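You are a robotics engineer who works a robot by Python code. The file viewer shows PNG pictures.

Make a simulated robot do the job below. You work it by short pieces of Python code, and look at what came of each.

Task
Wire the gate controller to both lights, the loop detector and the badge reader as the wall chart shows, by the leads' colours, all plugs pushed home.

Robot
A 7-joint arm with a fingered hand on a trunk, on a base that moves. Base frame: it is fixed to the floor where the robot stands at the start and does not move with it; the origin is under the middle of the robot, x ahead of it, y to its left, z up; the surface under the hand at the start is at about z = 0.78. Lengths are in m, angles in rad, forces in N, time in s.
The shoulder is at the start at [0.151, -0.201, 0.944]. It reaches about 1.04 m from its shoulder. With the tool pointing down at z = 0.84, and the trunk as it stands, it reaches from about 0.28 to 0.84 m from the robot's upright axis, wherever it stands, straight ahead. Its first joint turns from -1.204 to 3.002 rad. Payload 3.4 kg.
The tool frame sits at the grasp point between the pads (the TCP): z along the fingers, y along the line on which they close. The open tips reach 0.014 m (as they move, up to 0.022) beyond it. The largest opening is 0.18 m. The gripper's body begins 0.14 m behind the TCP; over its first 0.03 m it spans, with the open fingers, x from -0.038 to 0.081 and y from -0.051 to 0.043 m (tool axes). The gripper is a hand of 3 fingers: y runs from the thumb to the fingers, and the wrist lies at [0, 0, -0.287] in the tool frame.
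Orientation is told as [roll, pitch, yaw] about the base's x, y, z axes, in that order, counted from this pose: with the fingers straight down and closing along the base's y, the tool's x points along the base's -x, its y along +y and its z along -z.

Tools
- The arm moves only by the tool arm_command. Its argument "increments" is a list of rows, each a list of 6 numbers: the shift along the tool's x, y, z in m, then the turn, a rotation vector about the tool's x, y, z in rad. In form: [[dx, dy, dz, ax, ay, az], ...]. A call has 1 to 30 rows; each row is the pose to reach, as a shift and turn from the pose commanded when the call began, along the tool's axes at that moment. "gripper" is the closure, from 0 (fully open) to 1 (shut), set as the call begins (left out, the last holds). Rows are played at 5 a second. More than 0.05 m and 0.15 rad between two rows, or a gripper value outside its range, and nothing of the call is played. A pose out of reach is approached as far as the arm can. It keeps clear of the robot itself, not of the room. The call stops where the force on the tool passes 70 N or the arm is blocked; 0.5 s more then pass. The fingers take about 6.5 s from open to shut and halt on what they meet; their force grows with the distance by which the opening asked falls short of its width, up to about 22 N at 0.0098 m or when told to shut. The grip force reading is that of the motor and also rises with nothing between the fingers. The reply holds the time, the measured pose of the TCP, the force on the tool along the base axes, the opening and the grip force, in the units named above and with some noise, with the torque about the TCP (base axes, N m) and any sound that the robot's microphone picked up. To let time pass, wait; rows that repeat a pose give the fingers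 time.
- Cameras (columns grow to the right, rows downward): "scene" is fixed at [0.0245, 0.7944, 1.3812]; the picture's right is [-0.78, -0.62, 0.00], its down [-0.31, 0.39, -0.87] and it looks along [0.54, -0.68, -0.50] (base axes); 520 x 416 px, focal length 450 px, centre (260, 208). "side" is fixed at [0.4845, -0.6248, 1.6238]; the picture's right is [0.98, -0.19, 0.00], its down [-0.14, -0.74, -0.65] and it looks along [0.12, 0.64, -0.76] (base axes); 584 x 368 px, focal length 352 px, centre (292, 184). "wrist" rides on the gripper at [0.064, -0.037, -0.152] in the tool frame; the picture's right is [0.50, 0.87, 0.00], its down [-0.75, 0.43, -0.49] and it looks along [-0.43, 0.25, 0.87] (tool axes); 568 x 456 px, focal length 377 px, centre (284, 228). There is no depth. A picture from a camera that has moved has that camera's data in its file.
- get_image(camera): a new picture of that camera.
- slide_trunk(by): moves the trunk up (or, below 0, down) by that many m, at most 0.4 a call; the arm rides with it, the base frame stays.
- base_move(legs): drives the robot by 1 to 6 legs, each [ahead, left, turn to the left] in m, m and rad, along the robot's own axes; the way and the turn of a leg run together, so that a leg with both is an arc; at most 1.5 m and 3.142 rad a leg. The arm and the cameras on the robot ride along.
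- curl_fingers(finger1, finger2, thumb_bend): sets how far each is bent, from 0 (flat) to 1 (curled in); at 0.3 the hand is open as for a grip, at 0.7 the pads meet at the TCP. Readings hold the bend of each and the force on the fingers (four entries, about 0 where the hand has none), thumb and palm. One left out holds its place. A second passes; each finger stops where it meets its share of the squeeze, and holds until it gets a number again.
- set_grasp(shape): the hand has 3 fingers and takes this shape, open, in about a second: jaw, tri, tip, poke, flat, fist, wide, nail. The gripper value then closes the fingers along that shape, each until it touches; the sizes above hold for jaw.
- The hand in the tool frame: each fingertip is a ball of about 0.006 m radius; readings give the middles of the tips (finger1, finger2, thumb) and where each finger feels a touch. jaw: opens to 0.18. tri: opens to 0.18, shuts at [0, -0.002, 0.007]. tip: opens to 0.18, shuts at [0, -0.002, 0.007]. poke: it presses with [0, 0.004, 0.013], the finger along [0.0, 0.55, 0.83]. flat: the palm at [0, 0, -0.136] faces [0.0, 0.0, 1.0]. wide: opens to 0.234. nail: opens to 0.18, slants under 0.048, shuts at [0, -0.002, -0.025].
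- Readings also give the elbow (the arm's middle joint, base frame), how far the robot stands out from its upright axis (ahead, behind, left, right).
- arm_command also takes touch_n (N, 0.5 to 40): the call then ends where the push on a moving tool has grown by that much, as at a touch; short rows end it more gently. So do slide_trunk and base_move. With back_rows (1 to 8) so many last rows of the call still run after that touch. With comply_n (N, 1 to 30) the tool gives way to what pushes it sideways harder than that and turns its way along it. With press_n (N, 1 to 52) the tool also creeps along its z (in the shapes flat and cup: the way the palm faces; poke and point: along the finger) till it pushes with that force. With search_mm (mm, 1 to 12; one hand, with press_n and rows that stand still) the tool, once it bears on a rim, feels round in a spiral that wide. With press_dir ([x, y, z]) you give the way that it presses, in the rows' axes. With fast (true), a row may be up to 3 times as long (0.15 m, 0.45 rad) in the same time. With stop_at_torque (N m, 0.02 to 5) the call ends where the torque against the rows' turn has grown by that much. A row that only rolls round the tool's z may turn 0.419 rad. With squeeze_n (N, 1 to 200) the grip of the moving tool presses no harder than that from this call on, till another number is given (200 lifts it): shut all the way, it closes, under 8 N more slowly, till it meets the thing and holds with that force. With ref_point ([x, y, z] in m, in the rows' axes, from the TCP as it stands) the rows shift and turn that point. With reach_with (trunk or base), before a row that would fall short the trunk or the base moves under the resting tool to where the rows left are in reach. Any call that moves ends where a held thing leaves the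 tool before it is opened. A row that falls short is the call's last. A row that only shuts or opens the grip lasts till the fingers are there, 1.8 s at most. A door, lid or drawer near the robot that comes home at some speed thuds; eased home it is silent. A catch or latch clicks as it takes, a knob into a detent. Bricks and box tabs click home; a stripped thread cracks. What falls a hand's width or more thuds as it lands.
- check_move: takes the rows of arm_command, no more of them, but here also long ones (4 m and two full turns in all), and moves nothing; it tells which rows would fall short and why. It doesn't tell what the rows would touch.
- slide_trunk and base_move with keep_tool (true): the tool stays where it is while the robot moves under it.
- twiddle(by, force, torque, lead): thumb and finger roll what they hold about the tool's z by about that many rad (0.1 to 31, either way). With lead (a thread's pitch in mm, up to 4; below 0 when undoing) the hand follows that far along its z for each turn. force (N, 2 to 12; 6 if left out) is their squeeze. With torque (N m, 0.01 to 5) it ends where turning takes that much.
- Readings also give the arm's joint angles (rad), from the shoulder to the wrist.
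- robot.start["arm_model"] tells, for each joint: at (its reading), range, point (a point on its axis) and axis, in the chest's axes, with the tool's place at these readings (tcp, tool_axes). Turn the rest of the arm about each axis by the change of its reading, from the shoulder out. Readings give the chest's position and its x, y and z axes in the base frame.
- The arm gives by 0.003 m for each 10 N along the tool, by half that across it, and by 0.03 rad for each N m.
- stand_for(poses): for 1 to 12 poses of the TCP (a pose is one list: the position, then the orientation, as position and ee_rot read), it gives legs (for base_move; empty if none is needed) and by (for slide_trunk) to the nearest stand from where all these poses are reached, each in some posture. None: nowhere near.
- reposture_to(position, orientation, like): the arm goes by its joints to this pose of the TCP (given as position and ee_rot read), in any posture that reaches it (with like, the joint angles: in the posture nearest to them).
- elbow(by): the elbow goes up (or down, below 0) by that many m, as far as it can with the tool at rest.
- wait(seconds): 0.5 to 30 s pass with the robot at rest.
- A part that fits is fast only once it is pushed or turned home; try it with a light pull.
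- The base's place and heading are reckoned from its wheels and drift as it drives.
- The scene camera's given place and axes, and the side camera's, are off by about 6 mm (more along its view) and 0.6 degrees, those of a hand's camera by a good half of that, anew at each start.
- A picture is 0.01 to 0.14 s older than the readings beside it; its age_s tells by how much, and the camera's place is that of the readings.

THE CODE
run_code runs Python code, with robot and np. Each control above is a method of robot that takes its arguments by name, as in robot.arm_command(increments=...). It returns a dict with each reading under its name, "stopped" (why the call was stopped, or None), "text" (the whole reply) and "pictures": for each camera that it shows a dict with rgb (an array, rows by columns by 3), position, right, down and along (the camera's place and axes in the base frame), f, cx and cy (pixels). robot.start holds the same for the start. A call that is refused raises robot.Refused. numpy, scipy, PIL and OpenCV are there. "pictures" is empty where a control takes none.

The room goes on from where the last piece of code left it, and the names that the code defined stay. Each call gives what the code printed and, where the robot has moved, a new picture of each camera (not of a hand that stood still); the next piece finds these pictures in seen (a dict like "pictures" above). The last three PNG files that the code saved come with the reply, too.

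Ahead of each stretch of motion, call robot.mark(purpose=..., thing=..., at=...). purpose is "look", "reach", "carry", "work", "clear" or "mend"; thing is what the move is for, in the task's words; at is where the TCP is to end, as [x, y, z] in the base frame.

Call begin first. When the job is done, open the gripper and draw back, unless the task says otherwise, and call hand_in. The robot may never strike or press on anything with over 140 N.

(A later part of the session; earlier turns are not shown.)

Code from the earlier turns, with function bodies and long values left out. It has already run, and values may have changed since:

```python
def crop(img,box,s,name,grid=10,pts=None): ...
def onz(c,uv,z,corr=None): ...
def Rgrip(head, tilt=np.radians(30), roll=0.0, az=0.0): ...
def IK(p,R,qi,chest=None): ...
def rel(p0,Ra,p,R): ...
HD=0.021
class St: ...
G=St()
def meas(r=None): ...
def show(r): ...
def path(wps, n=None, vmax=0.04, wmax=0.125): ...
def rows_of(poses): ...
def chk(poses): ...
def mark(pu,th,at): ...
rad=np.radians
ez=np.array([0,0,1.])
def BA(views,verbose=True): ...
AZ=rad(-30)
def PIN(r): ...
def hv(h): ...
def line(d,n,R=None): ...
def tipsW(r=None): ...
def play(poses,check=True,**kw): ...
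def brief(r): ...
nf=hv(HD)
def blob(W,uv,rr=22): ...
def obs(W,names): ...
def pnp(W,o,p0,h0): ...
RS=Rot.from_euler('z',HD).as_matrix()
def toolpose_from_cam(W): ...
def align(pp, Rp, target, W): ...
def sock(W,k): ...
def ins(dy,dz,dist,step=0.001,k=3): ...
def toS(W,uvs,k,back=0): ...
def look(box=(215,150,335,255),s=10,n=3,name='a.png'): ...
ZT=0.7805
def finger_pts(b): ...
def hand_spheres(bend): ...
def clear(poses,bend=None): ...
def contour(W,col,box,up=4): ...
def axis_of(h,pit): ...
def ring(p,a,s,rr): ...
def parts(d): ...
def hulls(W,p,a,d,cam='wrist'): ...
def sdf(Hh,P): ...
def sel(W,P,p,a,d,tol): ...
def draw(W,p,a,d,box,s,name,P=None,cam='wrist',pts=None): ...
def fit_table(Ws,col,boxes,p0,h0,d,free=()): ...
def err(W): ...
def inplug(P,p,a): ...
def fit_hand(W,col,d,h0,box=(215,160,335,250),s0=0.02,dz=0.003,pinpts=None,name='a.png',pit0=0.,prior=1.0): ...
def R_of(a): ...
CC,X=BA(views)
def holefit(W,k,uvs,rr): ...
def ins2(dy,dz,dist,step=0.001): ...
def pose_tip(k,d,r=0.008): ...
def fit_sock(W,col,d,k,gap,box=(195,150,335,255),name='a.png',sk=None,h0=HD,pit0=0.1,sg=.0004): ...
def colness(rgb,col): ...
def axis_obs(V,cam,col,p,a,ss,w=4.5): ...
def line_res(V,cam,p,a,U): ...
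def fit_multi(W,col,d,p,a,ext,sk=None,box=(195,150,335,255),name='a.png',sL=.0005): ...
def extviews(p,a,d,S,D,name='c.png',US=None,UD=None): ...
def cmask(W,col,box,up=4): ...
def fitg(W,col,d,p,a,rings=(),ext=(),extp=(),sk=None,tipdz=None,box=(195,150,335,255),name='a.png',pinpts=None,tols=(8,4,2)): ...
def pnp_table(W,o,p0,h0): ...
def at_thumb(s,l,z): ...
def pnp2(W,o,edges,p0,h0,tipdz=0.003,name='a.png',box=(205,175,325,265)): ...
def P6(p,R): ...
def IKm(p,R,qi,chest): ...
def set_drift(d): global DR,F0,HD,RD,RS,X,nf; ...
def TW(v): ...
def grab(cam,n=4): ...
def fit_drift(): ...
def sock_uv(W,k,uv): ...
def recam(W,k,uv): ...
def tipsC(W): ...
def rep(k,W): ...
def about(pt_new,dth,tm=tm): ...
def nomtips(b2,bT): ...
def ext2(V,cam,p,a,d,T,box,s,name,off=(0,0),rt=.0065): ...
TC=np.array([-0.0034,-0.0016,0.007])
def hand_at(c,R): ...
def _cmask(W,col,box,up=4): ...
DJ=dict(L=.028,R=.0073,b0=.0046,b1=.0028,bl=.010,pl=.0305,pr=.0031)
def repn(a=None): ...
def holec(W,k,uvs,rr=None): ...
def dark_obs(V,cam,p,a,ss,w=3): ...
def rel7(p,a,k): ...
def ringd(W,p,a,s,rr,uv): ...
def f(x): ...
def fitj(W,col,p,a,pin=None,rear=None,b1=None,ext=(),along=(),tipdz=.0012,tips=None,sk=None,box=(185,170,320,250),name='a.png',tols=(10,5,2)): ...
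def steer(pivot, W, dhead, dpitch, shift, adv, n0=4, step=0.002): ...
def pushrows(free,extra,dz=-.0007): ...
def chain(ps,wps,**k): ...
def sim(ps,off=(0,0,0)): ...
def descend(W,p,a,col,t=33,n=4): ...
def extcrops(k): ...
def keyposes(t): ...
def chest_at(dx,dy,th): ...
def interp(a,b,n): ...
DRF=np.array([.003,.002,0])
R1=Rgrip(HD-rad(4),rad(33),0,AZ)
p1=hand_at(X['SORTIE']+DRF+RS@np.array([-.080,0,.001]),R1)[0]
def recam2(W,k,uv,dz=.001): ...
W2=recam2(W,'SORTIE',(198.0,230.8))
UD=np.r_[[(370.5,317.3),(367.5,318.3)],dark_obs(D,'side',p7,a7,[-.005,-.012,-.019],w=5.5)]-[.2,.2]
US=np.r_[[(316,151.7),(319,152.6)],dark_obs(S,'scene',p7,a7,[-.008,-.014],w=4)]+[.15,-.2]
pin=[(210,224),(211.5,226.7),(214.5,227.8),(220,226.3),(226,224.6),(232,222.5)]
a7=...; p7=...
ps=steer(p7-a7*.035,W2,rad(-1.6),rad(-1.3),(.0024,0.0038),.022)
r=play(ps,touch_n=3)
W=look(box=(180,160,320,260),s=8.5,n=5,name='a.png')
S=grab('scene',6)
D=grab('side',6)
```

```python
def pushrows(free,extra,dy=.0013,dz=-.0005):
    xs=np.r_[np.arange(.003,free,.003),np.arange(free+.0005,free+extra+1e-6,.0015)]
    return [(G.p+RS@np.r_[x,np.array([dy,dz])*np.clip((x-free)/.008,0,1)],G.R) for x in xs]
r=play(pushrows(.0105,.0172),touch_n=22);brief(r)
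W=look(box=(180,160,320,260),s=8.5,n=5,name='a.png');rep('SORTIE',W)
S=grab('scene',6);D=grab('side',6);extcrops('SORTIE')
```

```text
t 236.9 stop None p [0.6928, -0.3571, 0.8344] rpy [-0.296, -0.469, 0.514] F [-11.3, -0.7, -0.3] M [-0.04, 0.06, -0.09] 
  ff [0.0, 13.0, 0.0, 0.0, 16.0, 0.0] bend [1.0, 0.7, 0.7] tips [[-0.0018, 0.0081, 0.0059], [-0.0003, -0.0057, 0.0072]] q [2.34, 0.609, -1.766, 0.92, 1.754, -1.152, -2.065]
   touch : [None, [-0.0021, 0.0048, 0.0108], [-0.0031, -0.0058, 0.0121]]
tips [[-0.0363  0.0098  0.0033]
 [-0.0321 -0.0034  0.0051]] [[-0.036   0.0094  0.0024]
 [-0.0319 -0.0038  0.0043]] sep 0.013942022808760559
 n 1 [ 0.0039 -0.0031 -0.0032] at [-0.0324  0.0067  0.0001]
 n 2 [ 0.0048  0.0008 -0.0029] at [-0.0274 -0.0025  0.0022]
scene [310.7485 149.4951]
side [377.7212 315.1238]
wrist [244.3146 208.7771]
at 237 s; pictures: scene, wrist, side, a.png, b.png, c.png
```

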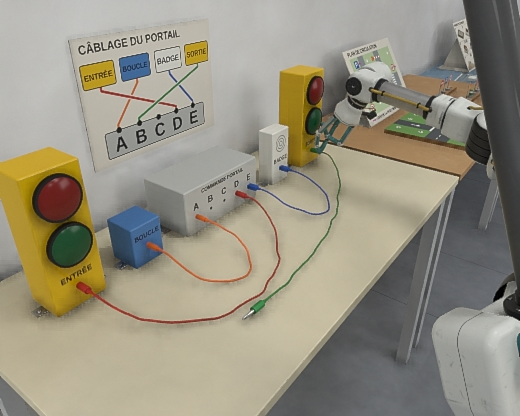

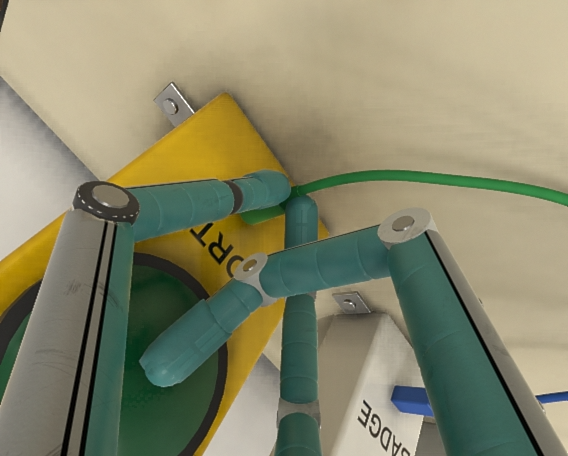

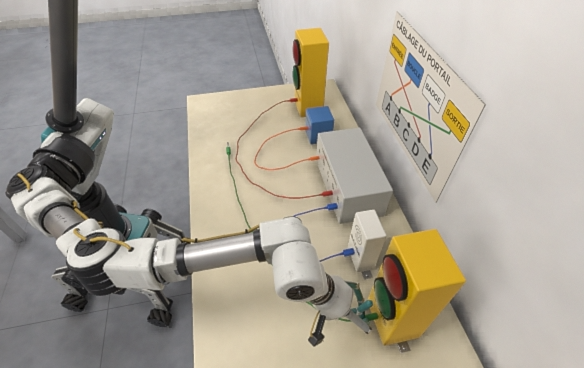

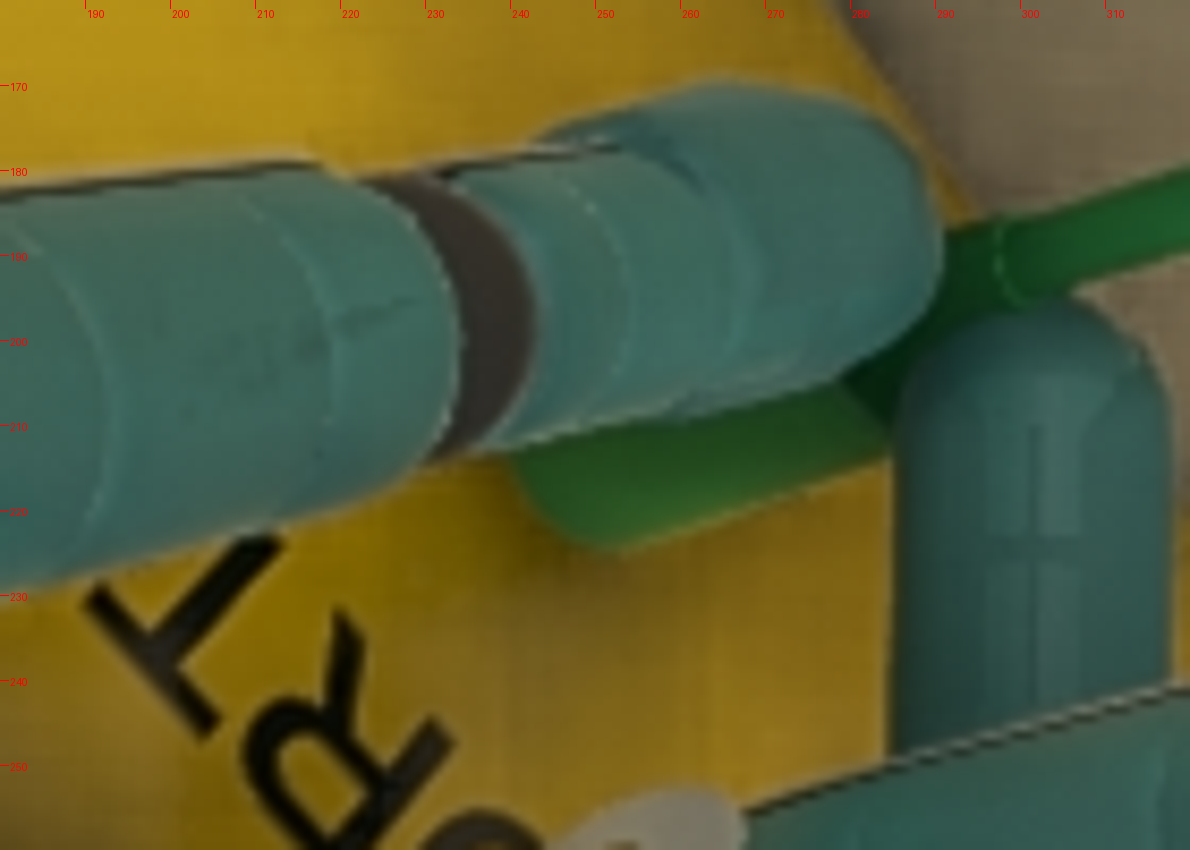

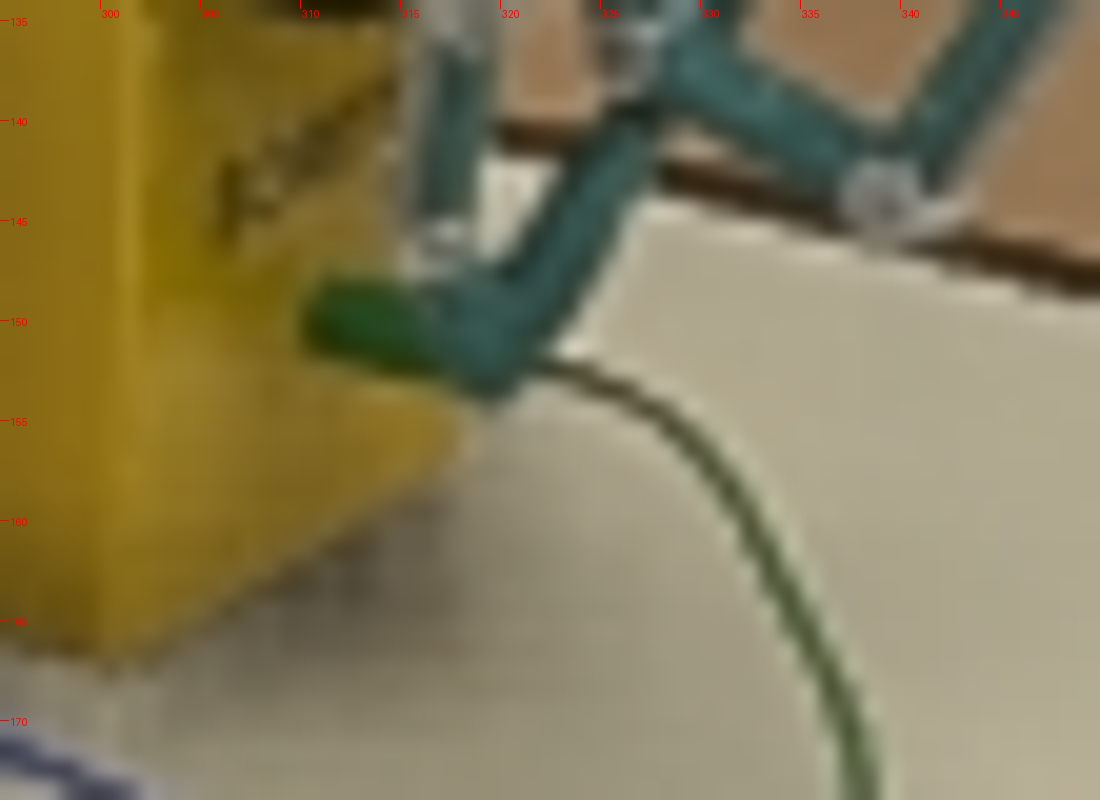

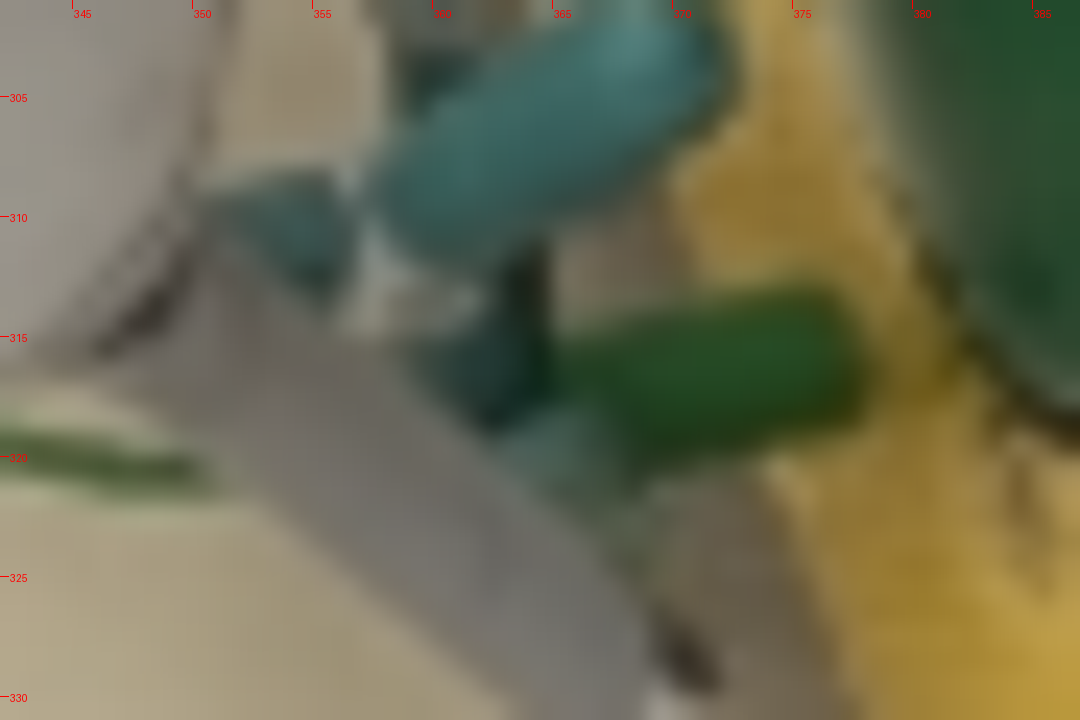

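```python
c0=G.p+G.R@TC
ps=[about(c0+RS@np.array([.0048*f,0,-.0004*f]),rad(-1.5*f),TC) for f in (.25,.5,.75,1)]
r=play(ps,touch_n=11);brief(r)
W=look(box=(180,160,320,260),s=8.5,n=5,name='a.png');rep('SORTIE',W)
S=grab('scene',6);D=grab('side',6);extcrops('SORTIE')
```

```text
t 238.3 stop None p [0.6961, -0.3565, 0.8344] rpy [-0.308, -0.491, 0.521] F [-15.0, 1.5, 0.0] M [0.01, 0.08, -0.08] 
  ff [0.1, 9.7, 0.0, 0.0, 11.1, 0.1] bend [1.0, 0.7, 0.69] tips [[-0.0018, 0.0081, 0.0059], [-0.0004, -0.0068, 0.0069]] q [2.335, 0.627, -1.763, 0.951, 1.744, -1.121, -2.047]
   touch : [None, [-0.0021, 0.0061, 0.0089], [-0.0032, -0.0063, 0.0096]]
   heard : snap
tips [[-0.0328  0.0104  0.0033]
 [-0.0284 -0.0038  0.0058]] [[-0.0336  0.0109  0.0029]
 [-0.0293 -0.0032  0.0054]] sep 0.01499899996666446
 n 1 [ 0.0025 -0.0018 -0.0018] at [-0.0303  0.0085  0.0015]
 n 2 [ 0.0035  0.0015 -0.0011] at [-0.025  -0.0023  0.0047]
scene [310.7485 149.4951]
side [377.7212 315.1238]
wrist [246.7074 204.0103]
at 238 s; pictures: scene, wrist, side, a.png, b.png, c.png
```

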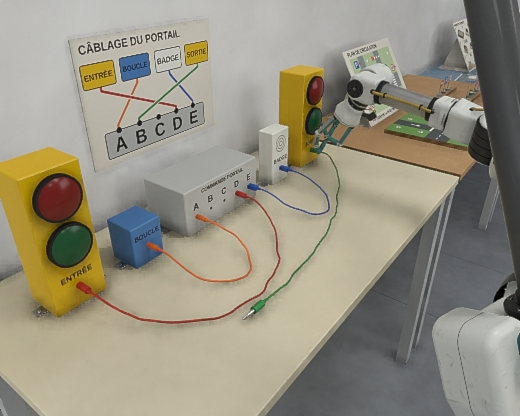

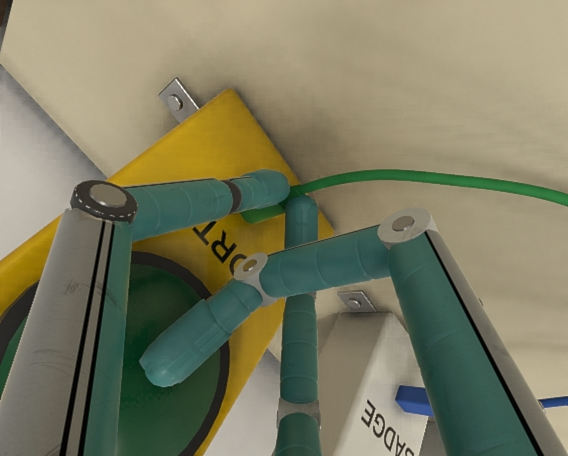

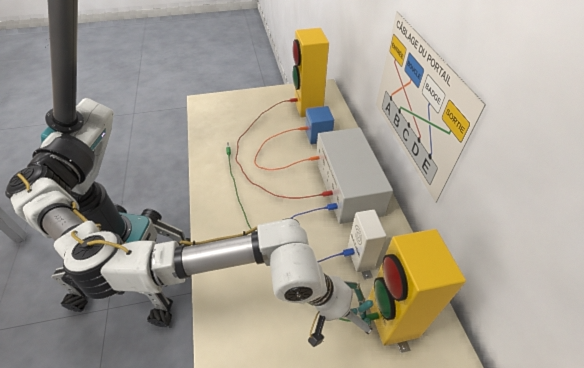

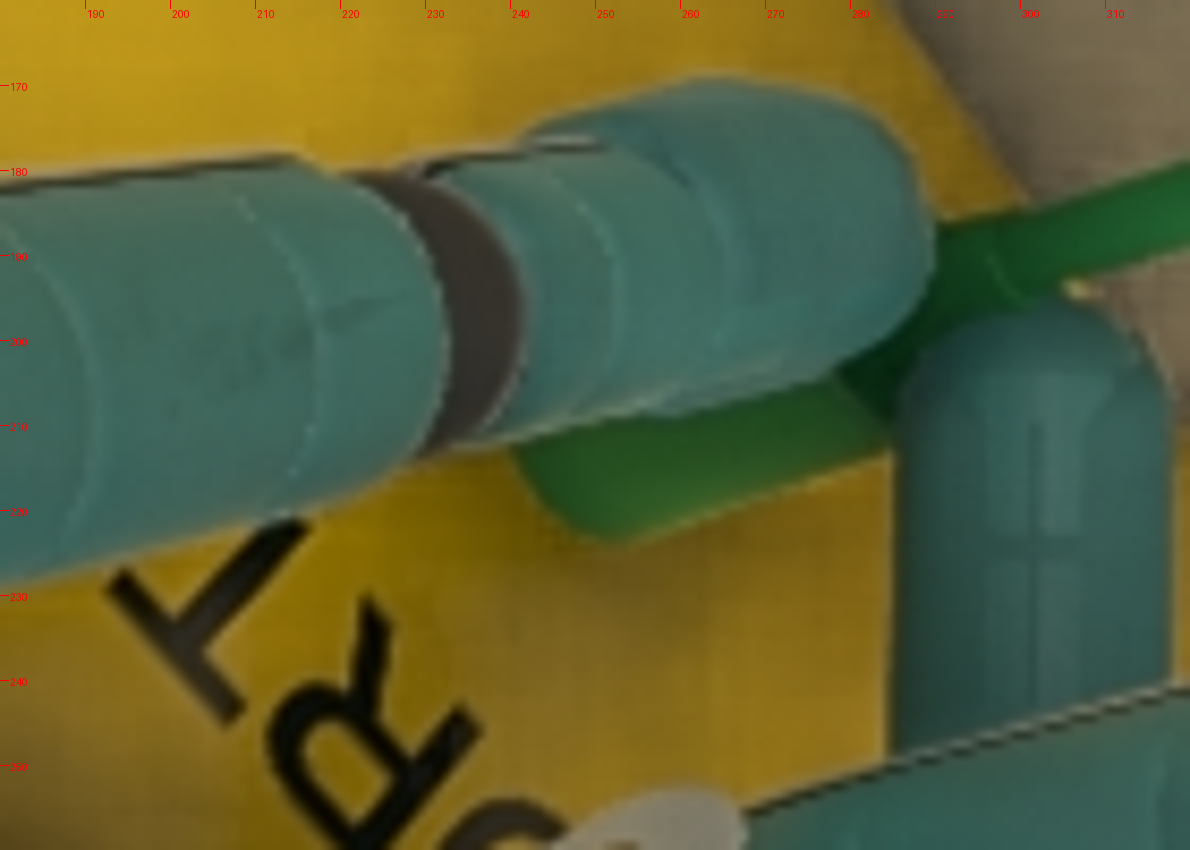

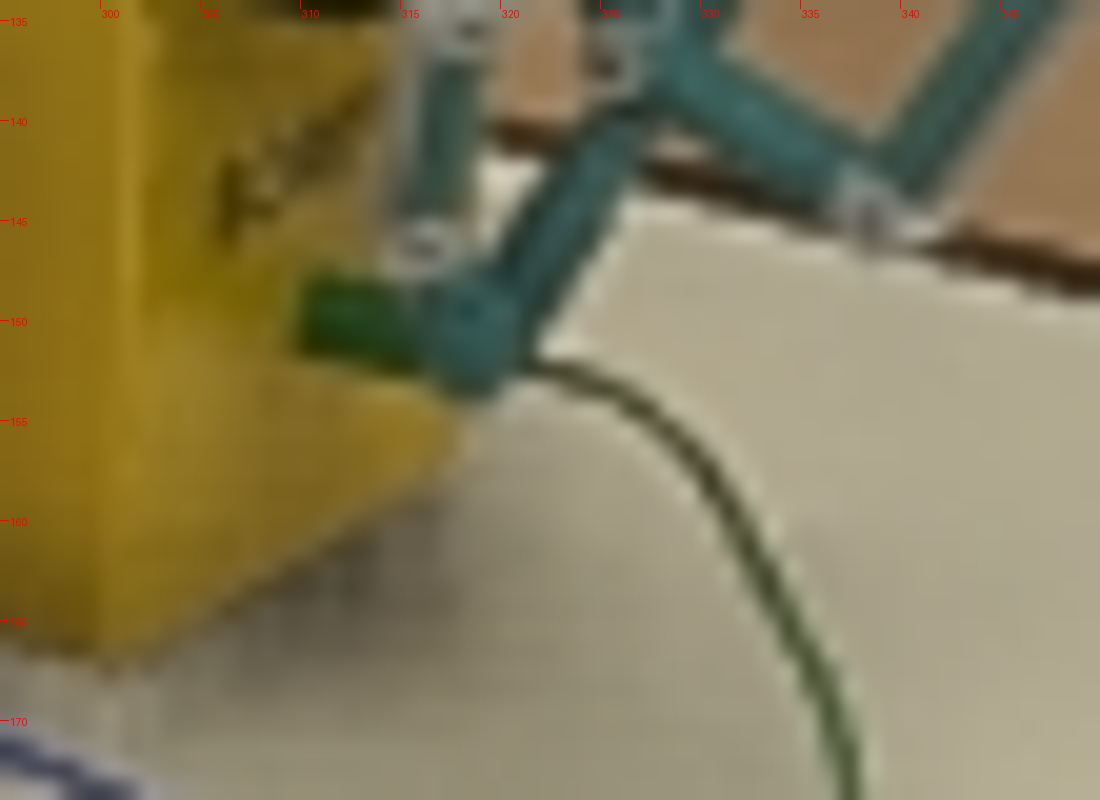

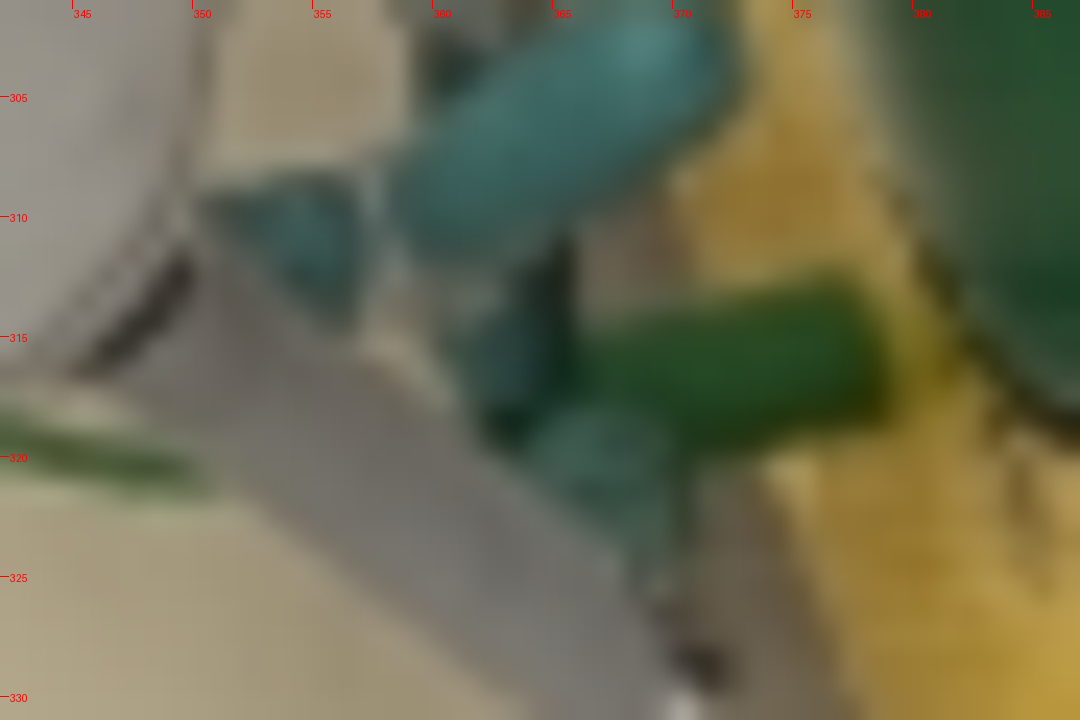

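```python
r=play(line(RS@np.array([-.013,-.0005,0]),4));brief(r)
mark('clear','green plug at the SORTIE light',G.p)
r=robot.curl_fingers(finger2=0.638,thumb_bend=0.638);G.last=r;brief(r)
W=look(box=(180,160,320,260),s=7)
S=grab('scene',12);D=grab('side',14)
crop(S,(225,275,295,330),16,'b.png',grid=5);crop(D,(215,132,260,182),18,'c.png',grid=5)
```

```text
t 240.7 stop stopped in row 4: the held thing left the tool; the commanded pose is now the measured one p [0.6894, -0.3532, 0.8363] rpy [-0.315, -0.498, 0.527] F [0.7, 2.2, 3.3] M [0.02, -0.02, 0.02] 
  ff [0.0, 4.3, 0.0, 0.0, 0.0, 0.2] bend [1.0, 0.71, 0.7] tips [[-0.0021, 0.003, 0.0068], [0.0002, -0.0064, 0.0083]] q [2.363, 0.668, -1.801, 1.028, 1.758, -1.093, -2.023]
   touch : [None, [-0.0031, -0.0002, 0.0122], None]
   stopped in row 4 : the held thing left the tool; the commanded pose is now the measured one
t 241.7 stop None p [0.6874, -0.3542, 0.8353] rpy [-0.313, -0.498, 0.526] F [1.1, -0.6, -0.1] M [0.04, -0.02, -0.01] 
  ff [0.1, 0.0, 0.1, 0.1, 0.1, 0.0] bend [1.0, 0.63, 0.63] tips [[-0.0186, 0.0108, 0.0065], [0.0, -0.0221, 0.0073]] q [2.363, 0.67, -1.803, 1.028, 1.758, -1.093, -2.021]
   mean force : [0.2, 0.54, 0.64]
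at 242 s; pictures: scene, wrist, side, a.png, b.png, c.png
```

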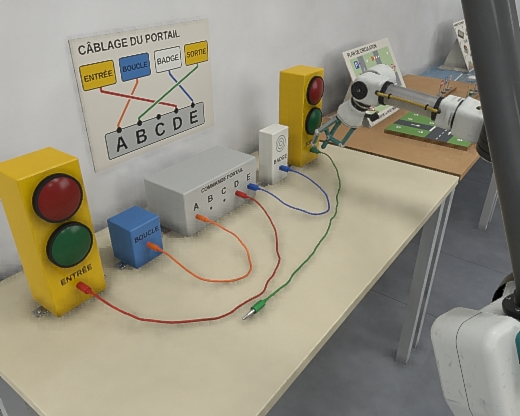

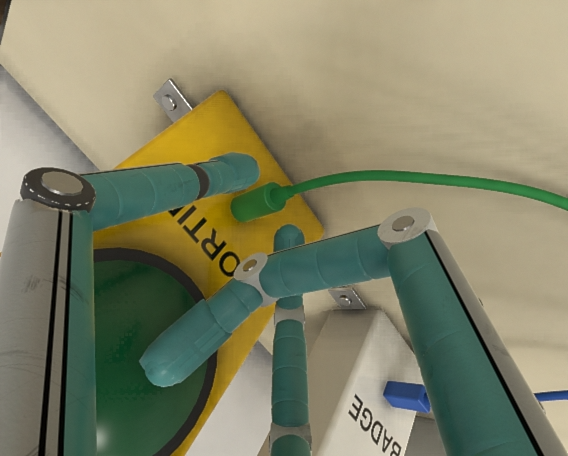

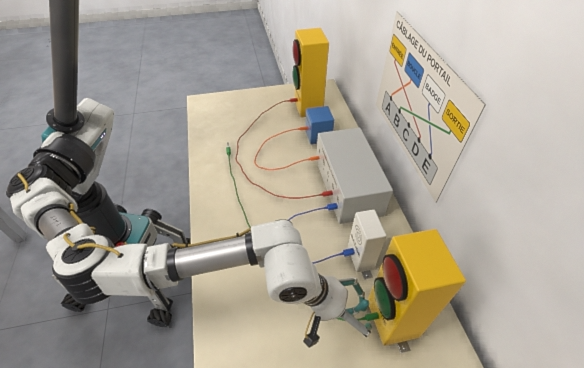

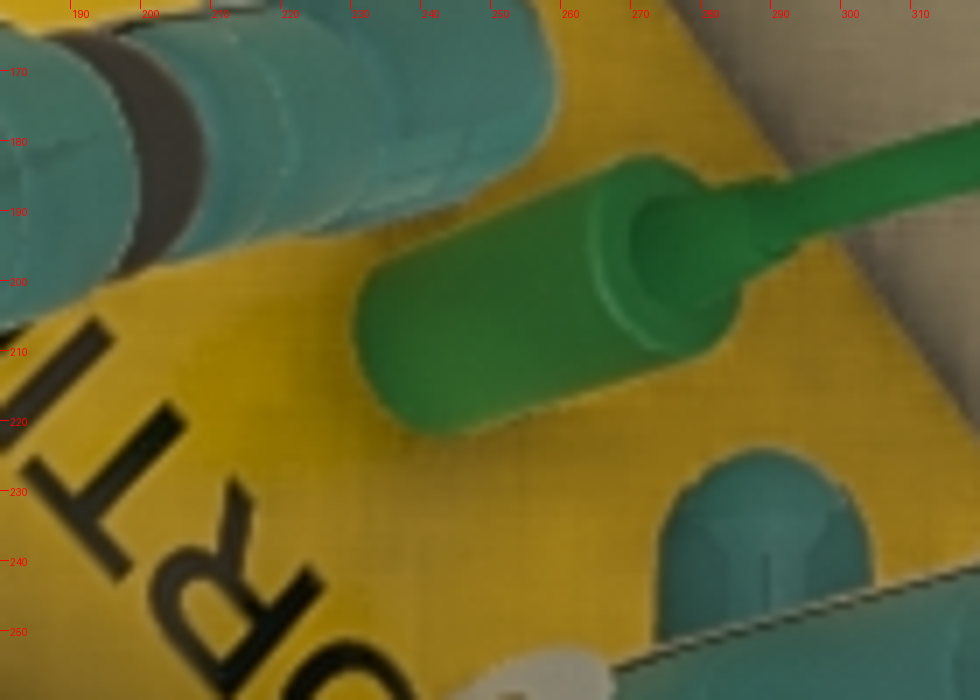

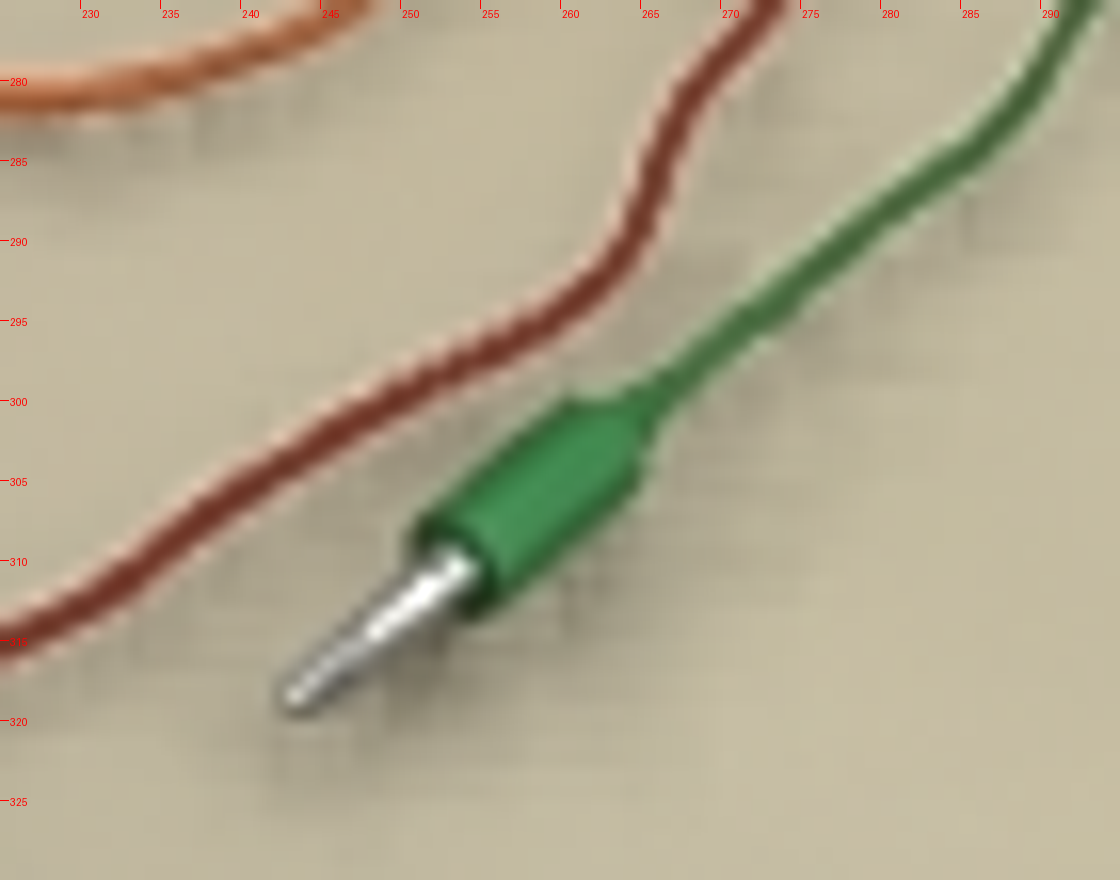

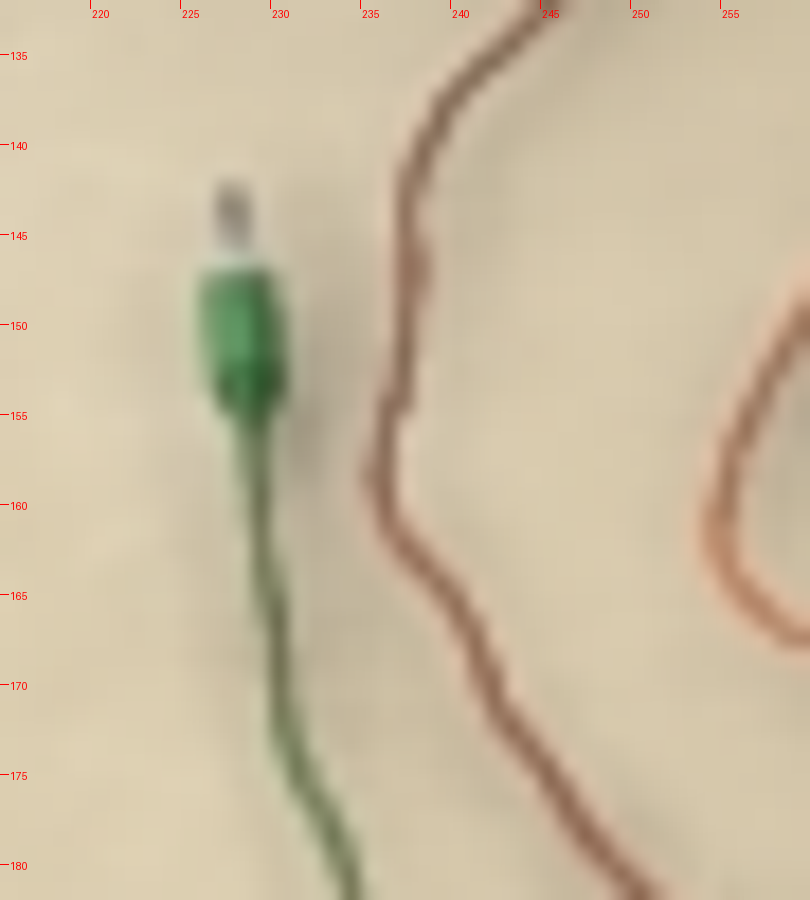

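```python
G.p=(meas()[0]+toolpose_from_cam(W)[0])/2;G.R=meas()[1]
P=np.array([onz(S,uv,ZT+.0073,CC['scene']) for uv in [(243.2,318.7),(253.3,310.6),(262.4,302.9)]]);print(P)
PD=np.array([onz(D,uv,ZT+.0073,CC['side']) for uv in [(227.8,142.3),(228.2,147.8),(228.8,153.3)]]);print(PD)
hl=np.arctan2(*(P[0]-P[2])[[1,0]]);print(np.degrees(hl))
pl_,al_=P[1],hv(hl)
print(inplug(np.array([onz(S,uv,ZT+.0026,CC['scene']) for uv in [(242,304.5),(251,299.2),(259,295.5),(264,291),(266,286)]]),pl_,al_))
print(inplug(np.array([onz(D,uv,ZT+.0026,CC['side']) for uv in [(237.6,146),(237.5,151),(236.7,155),(236.2,159),(237.5,162)]]),pl_,al_))
pl_=pl_+np.array([.0015,.001,0])
Rg=Rgrip(hl,rad(31),0,AZ);pg=hand_at(pl_-al_*.0355,Rg)[0];pre=pg+ez*.018-al_*.003
ps0=path([(G.p+np.array([-.022,0,.028]),G.R),(np.array([.54,-.14,.895]),None),(pre+ez*.03-al_*.03,Rg),(pre,Rg)])
R1=Rgrip(HD-rad(6),rad(31),0,AZ);p1=hand_at(X['B']+RS@np.array([-.078,0,.002]),R1)[0]
ps1=chain(ps0,[(pg,Rg),(pg+ez*.03,Rg),(p1-nf*.02+ez*.01,R1),(p1,R1),(p1+nf*.055,R1)])
print(len(ps0),clear(ps0),chk(ps0),chk(ps0+ps1));sim((ps0+ps1)[::3])
```

```text
[[0.4342 0.3306 0.7878]
 [0.4331 0.3022 0.7878]
 [0.4327 0.2747 0.7878]]
[[0.4332 0.3317 0.7878]
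 [0.4326 0.3032 0.7878]
 [0.4327 0.2754 0.7878]]
88.48212892597063
[[-0.0028 -0.0313 -0.0047]
 [-0.0255 -0.0279 -0.0047]
 [-0.044  -0.0228 -0.0047]
 [-0.0609 -0.0237 -0.0047]
 [-0.0756 -0.0305 -0.0047]]
[[ 0.0102 -0.032  -0.0047]
 [-0.0151 -0.0301 -0.0047]
 [-0.0345 -0.0262 -0.0047]
 [-0.0536 -0.0234 -0.0047]
 [-0.0685 -0.0268 -0.0047]]
22 {'sor': (0.0259, 0, 41), 'lampS': (0.0083, 0, 34)} (True, 'every row is in reach\nfingertips at the last pose, as now bent (base frame): [[0.435, 0.259, 0.89], [0.416, 0.271, 0.807], [0.454, 0.27, 0.807]]') (True, 'every row is in reach\nfingertips at the last pose, as now bent (base frame): [[0.694, 0.112, 0.911], [0.707, 0.13, 0.828], [0.704, 0.092, 0.828]]')
[ 0.6815 -0.3539  0.844 ] [ 2.37  0.67 -1.8   1.03  1.76 -1.1  -2.03] 0.0 elbow [ 0.1738 -0.2401  1.0343]
[ 0.6251 -0.3183  0.8795] [ 2.45  0.83 -1.76  1.27  1.82 -1.19 -2.14] 0.0 elbow [ 0.1154 -0.2697  1.0456]
[ 0.5728 -0.2177  0.892 ] [ 2.51  0.95 -1.72  1.6   1.88 -1.23 -2.16] 0.0 elbow [ 0.0701 -0.2864  1.0471]
[ 0.5289 -0.1123  0.8946] [ 2.54  0.98 -1.67  1.82  1.98 -1.24 -2.22] 0.0 elbow [ 0.0577 -0.2893  1.0492]
[ 0.4899 -0.0052  0.8871] [ 2.53  0.94 -1.62  1.99  2.07 -1.22 -2.28] 0.0 elbow [ 0.0719 -0.2833  1.055 ]
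[0.4563 0.103  0.8723] [ 2.5   0.82 -1.57  2.09  2.12 -1.16 -2.33] 0.0 elbow [ 0.1132 -0.2642  1.0644]
[0.4338 0.2106 0.8466] [ 2.42  0.6  -1.53  2.08  2.16 -1.14 -2.46] 0.0 elbow [ 0.1859 -0.2198  1.065 ]
[0.4337 0.2579 0.8099] [ 2.38  0.5  -1.56  2.08  2.09 -1.07 -2.45] 0.0 elbow [ 0.2212 -0.193   1.0551]
[0.434  0.2605 0.8232] [ 2.41  0.5  -1.56  2.09  2.09 -1.06 -2.39] 0.0 elbow [ 0.2174 -0.192   1.0652]
[0.4511 0.2386 0.8309] [ 2.5   0.56 -1.65  2.2   1.92 -0.95 -1.96] 0.0 elbow [ 0.1899 -0.205   1.0886]
[0.4885 0.1956 0.8359] [ 2.56  0.59 -1.73  2.22  1.74 -0.94 -1.58] 0.0 elbow [ 0.1731 -0.2111  1.1015]
[0.5377 0.149  0.8387] [ 2.59  0.57 -1.81  2.16  1.59 -0.99 -1.25] 0.0 elbow [ 0.1757 -0.2034  1.1108]
[0.5901 0.1165 0.8399] [ 2.61  0.46 -1.87  2.03  1.51 -1.08 -0.93] 0.0 elbow [ 0.2003 -0.174   1.122 ]
[0.6601 0.1118 0.8301] [ 2.55  0.3  -1.9   1.78  1.5  -1.11 -0.83] 0.0 elbow [ 0.2451 -0.1264  1.1145]
at 242 s; pictures: scene, wrist, side
```

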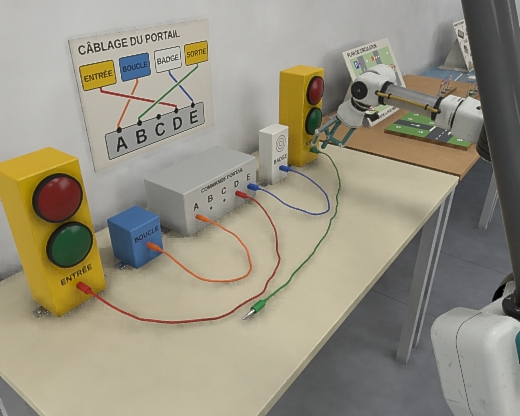

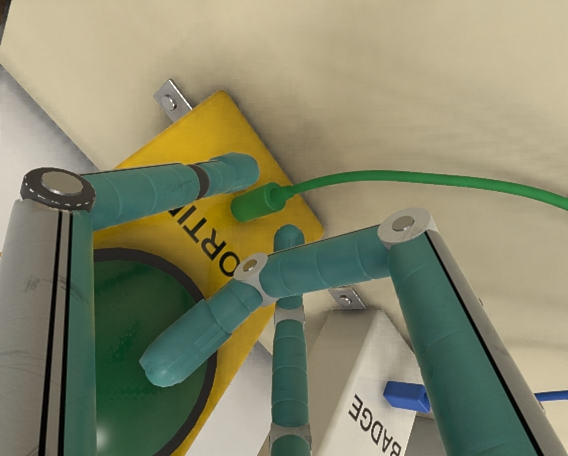

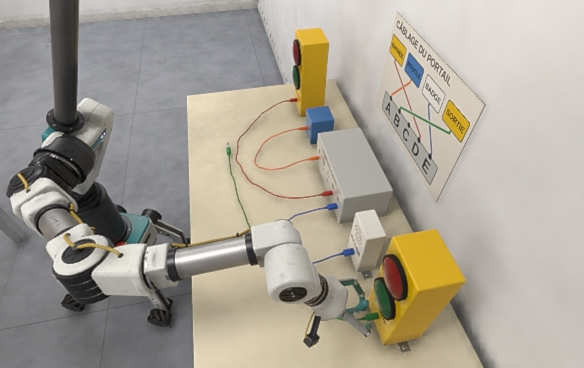

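```python
Rg=Rgrip(hl,rad(33),0,AZ);pg=hand_at(pl_-al_*.0355,Rg)[0];pre=pg+ez*.016-al_*.003
ps0=path([(G.p+np.array([-.022,0,.028]),G.R),(np.array([.54,-.14,.895]),None),(pre+ez*.03-al_*.03,Rg),(pre,Rg)])
mark('reach','green lead, left plug',pg)
r=play(ps0);brief(r)
W=look(box=(190,120,370,270),s=6.5,n=5,name='a.png')
p6,a6,DJ2,Q=fit_table([W],'g',[(200,130,360,260)],pl_,hl,DJ)
draw(W,p6,a6,DJ2,(190,120,370,270),6.5,'a.png',Q);print(err(W),pl_)
```

```text
t 247.3 stop None p [0.4346, 0.2548, 0.8048] rpy [-0.308, -0.491, 2.144] F [-0.6, 0.5, -0.3] M [-0.02, 0.01, -0.03] 
  ff [0.1, 0.0, 0.0, 0.0, 0.1, 0.0] bend [1.0, 0.63, 0.63] tips [[-0.0191, 0.0111, 0.0078], [0.0, -0.0221, 0.0073]] q [2.358, 0.522, -1.562, 2.094, 2.096, -1.04, -2.471]
[0.4333 0.303 ] head 89.9942413986039 {} rms 0.28351422945600063
[0.0003 0.0028 0.0028] [0.4346 0.3032 0.7878]
at 247 s; pictures: scene, wrist, side, a.png
```

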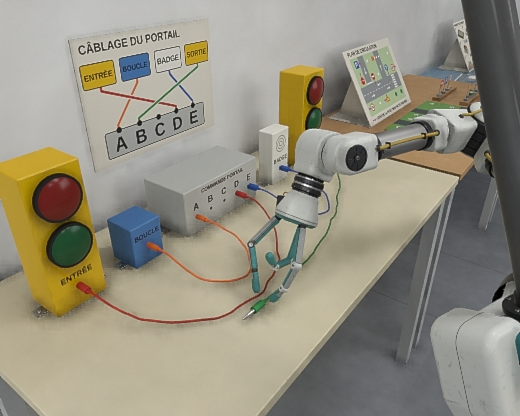

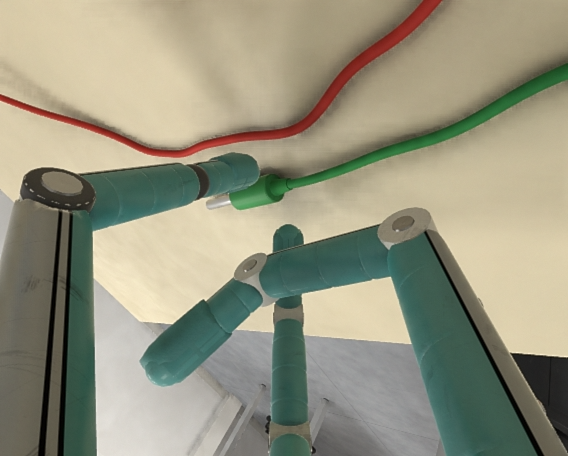

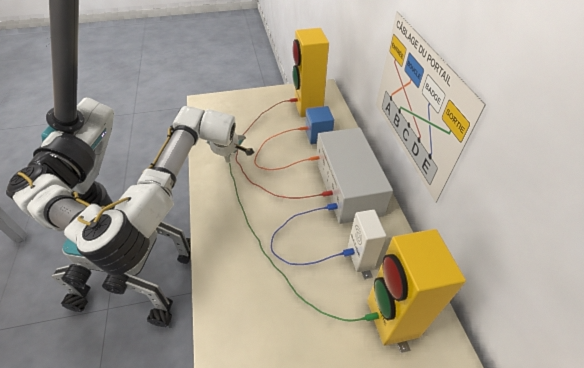

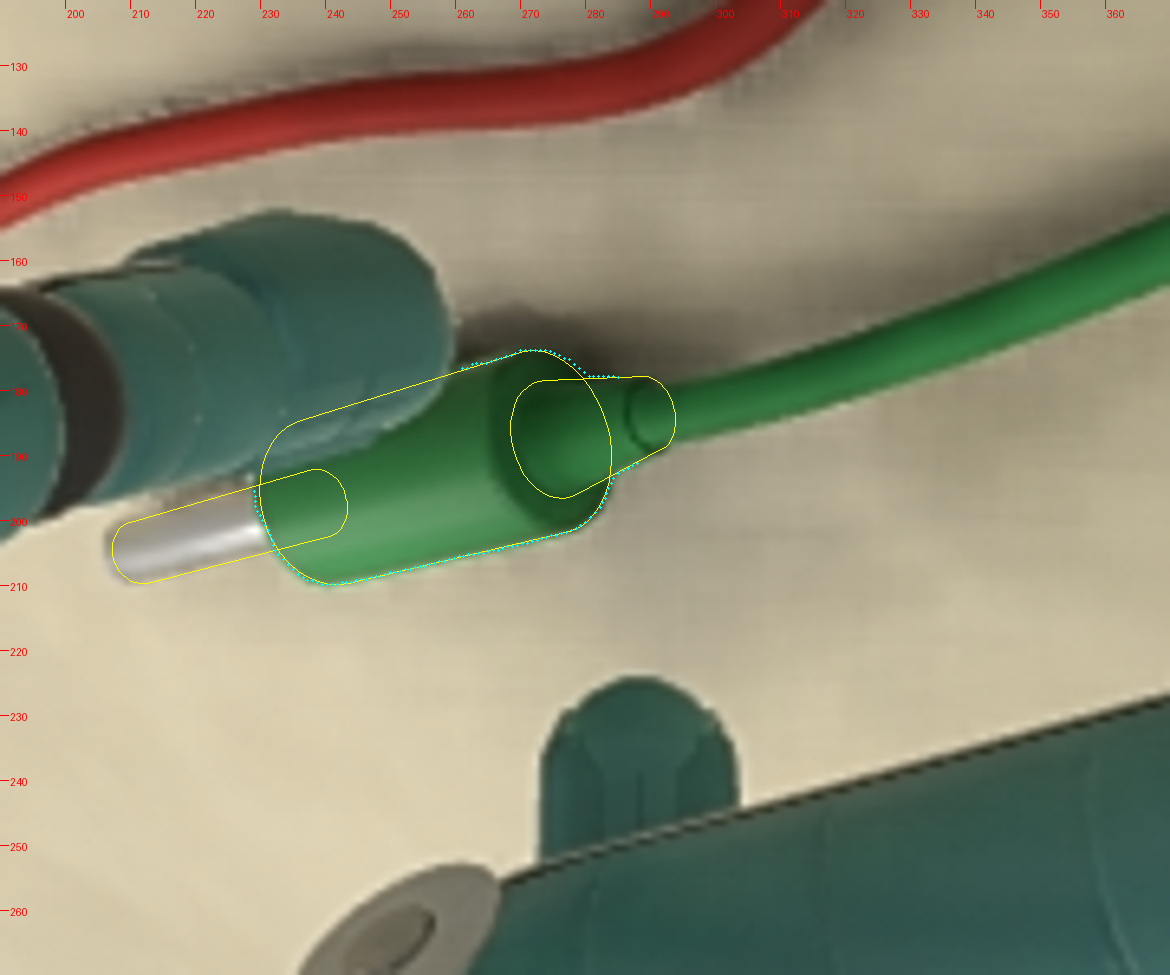

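```python
G.R=meas()[1]
W,p6,a6=descend(W,p6+a6*.0005,hv(rad(89.5)),'g')
```

```text
[0.4348 0.2634 0.7949] [ 0.0012  0.0056 -0.0128]
t 248.6 stop None p [0.436, 0.2602, 0.7905] rpy [-0.317, -0.489, 2.166] F [-0.1, -0.4, -0.7] M [0.0, 0.0, 0.01] 
  ff [0.0, 0.0, 0.1, 0.0, 0.0, 0.0] bend [1.0, 0.63, 0.63] tips [[-0.0191, 0.0111, 0.0078], [0.0, -0.0221, 0.0073]] q [2.351, 0.506, -1.59, 2.096, 2.073, -1.011, -2.485]
[0.4365 0.302 ] head 89.958109660009 {} rms 0.35933649341077706
[[-0.0269  0.0187  0.0021]
 [-0.0274 -0.0196  0.0027]] closed [-0.0336 -0.0001 -0.0011] 0.7865140074847426 0.7866657027480833 b0 [272.7881 205.2234]
at 249 s; pictures: scene, wrist, side, a.png
```

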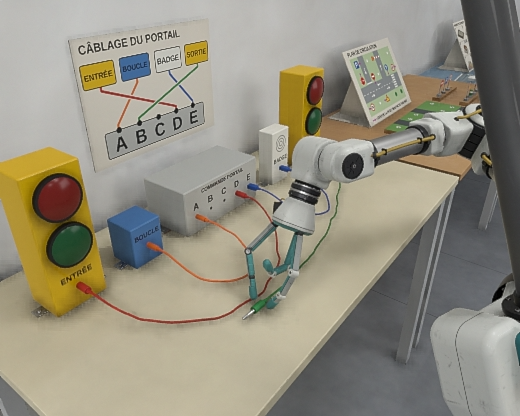

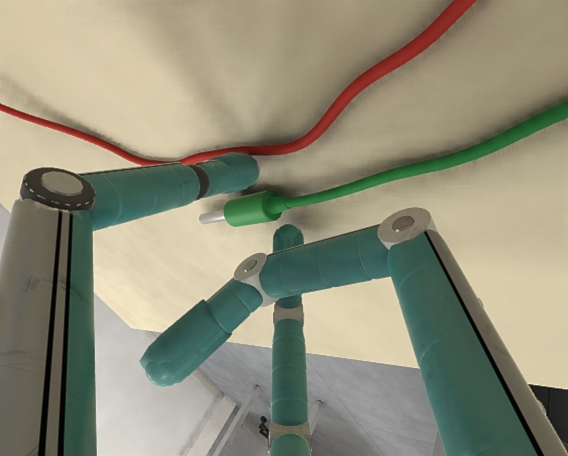

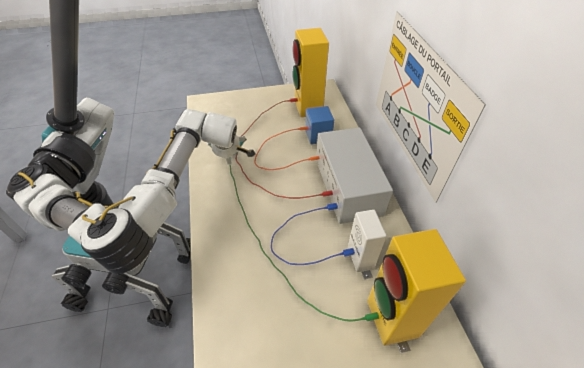

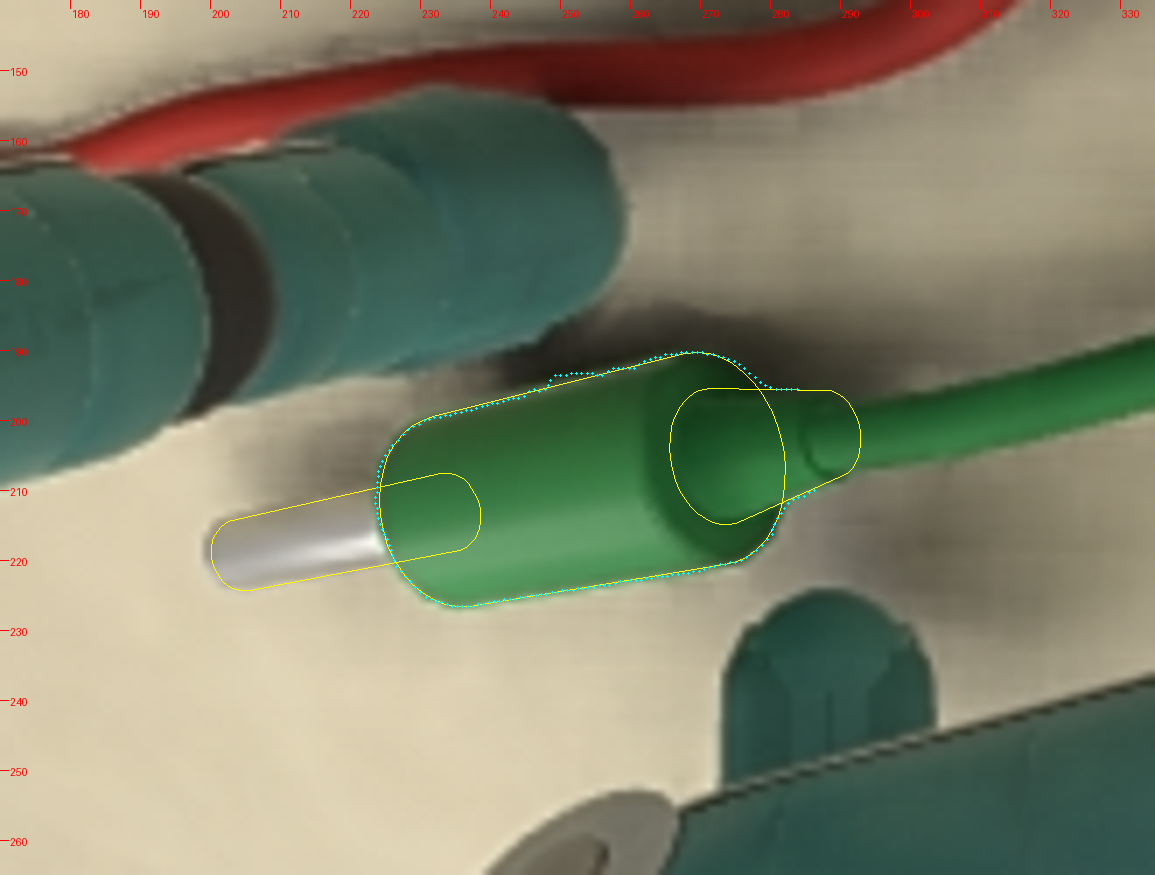

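```python
r=play(line(R_of(a6)@np.array([-.0013,.0003,.0010]),1))
r=robot.curl_fingers(finger2=0.71,thumb_bend=0.705);G.last=r;brief(r)
W=look(box=(170,140,335,265),s=7,n=5,name='a.png');repn(a6)
```

```text
t 250.7 stop None p [0.4356, 0.2593, 0.7934] rpy [-0.32, -0.488, 2.167] F [0.5, 0.4, 2.4] M [0.02, 0.0, -0.02] 
  ff [0.0, 8.5, 0.0, 0.1, 8.4, 0.0] bend [1.0, 0.7, 0.7] tips [[-0.0038, 0.0045, 0.0078], [0.0002, -0.0071, 0.0081]] q [2.353, 0.511, -1.585, 2.098, 2.077, -1.014, -2.487]
   mean force : [0.02, -0.03, 0.8]
   touch : [None, [-0.0024, 0.0019, 0.0086], [-0.0012, -0.0042, 0.0096]]
sep 0.012273956167430303 z [0.7874 0.7885] [array([ 0.5, -3. , -0.6]), array([ 0.6,  3.2, -1.4])]
at 251 s; pictures: scene, wrist, side, a.png
```

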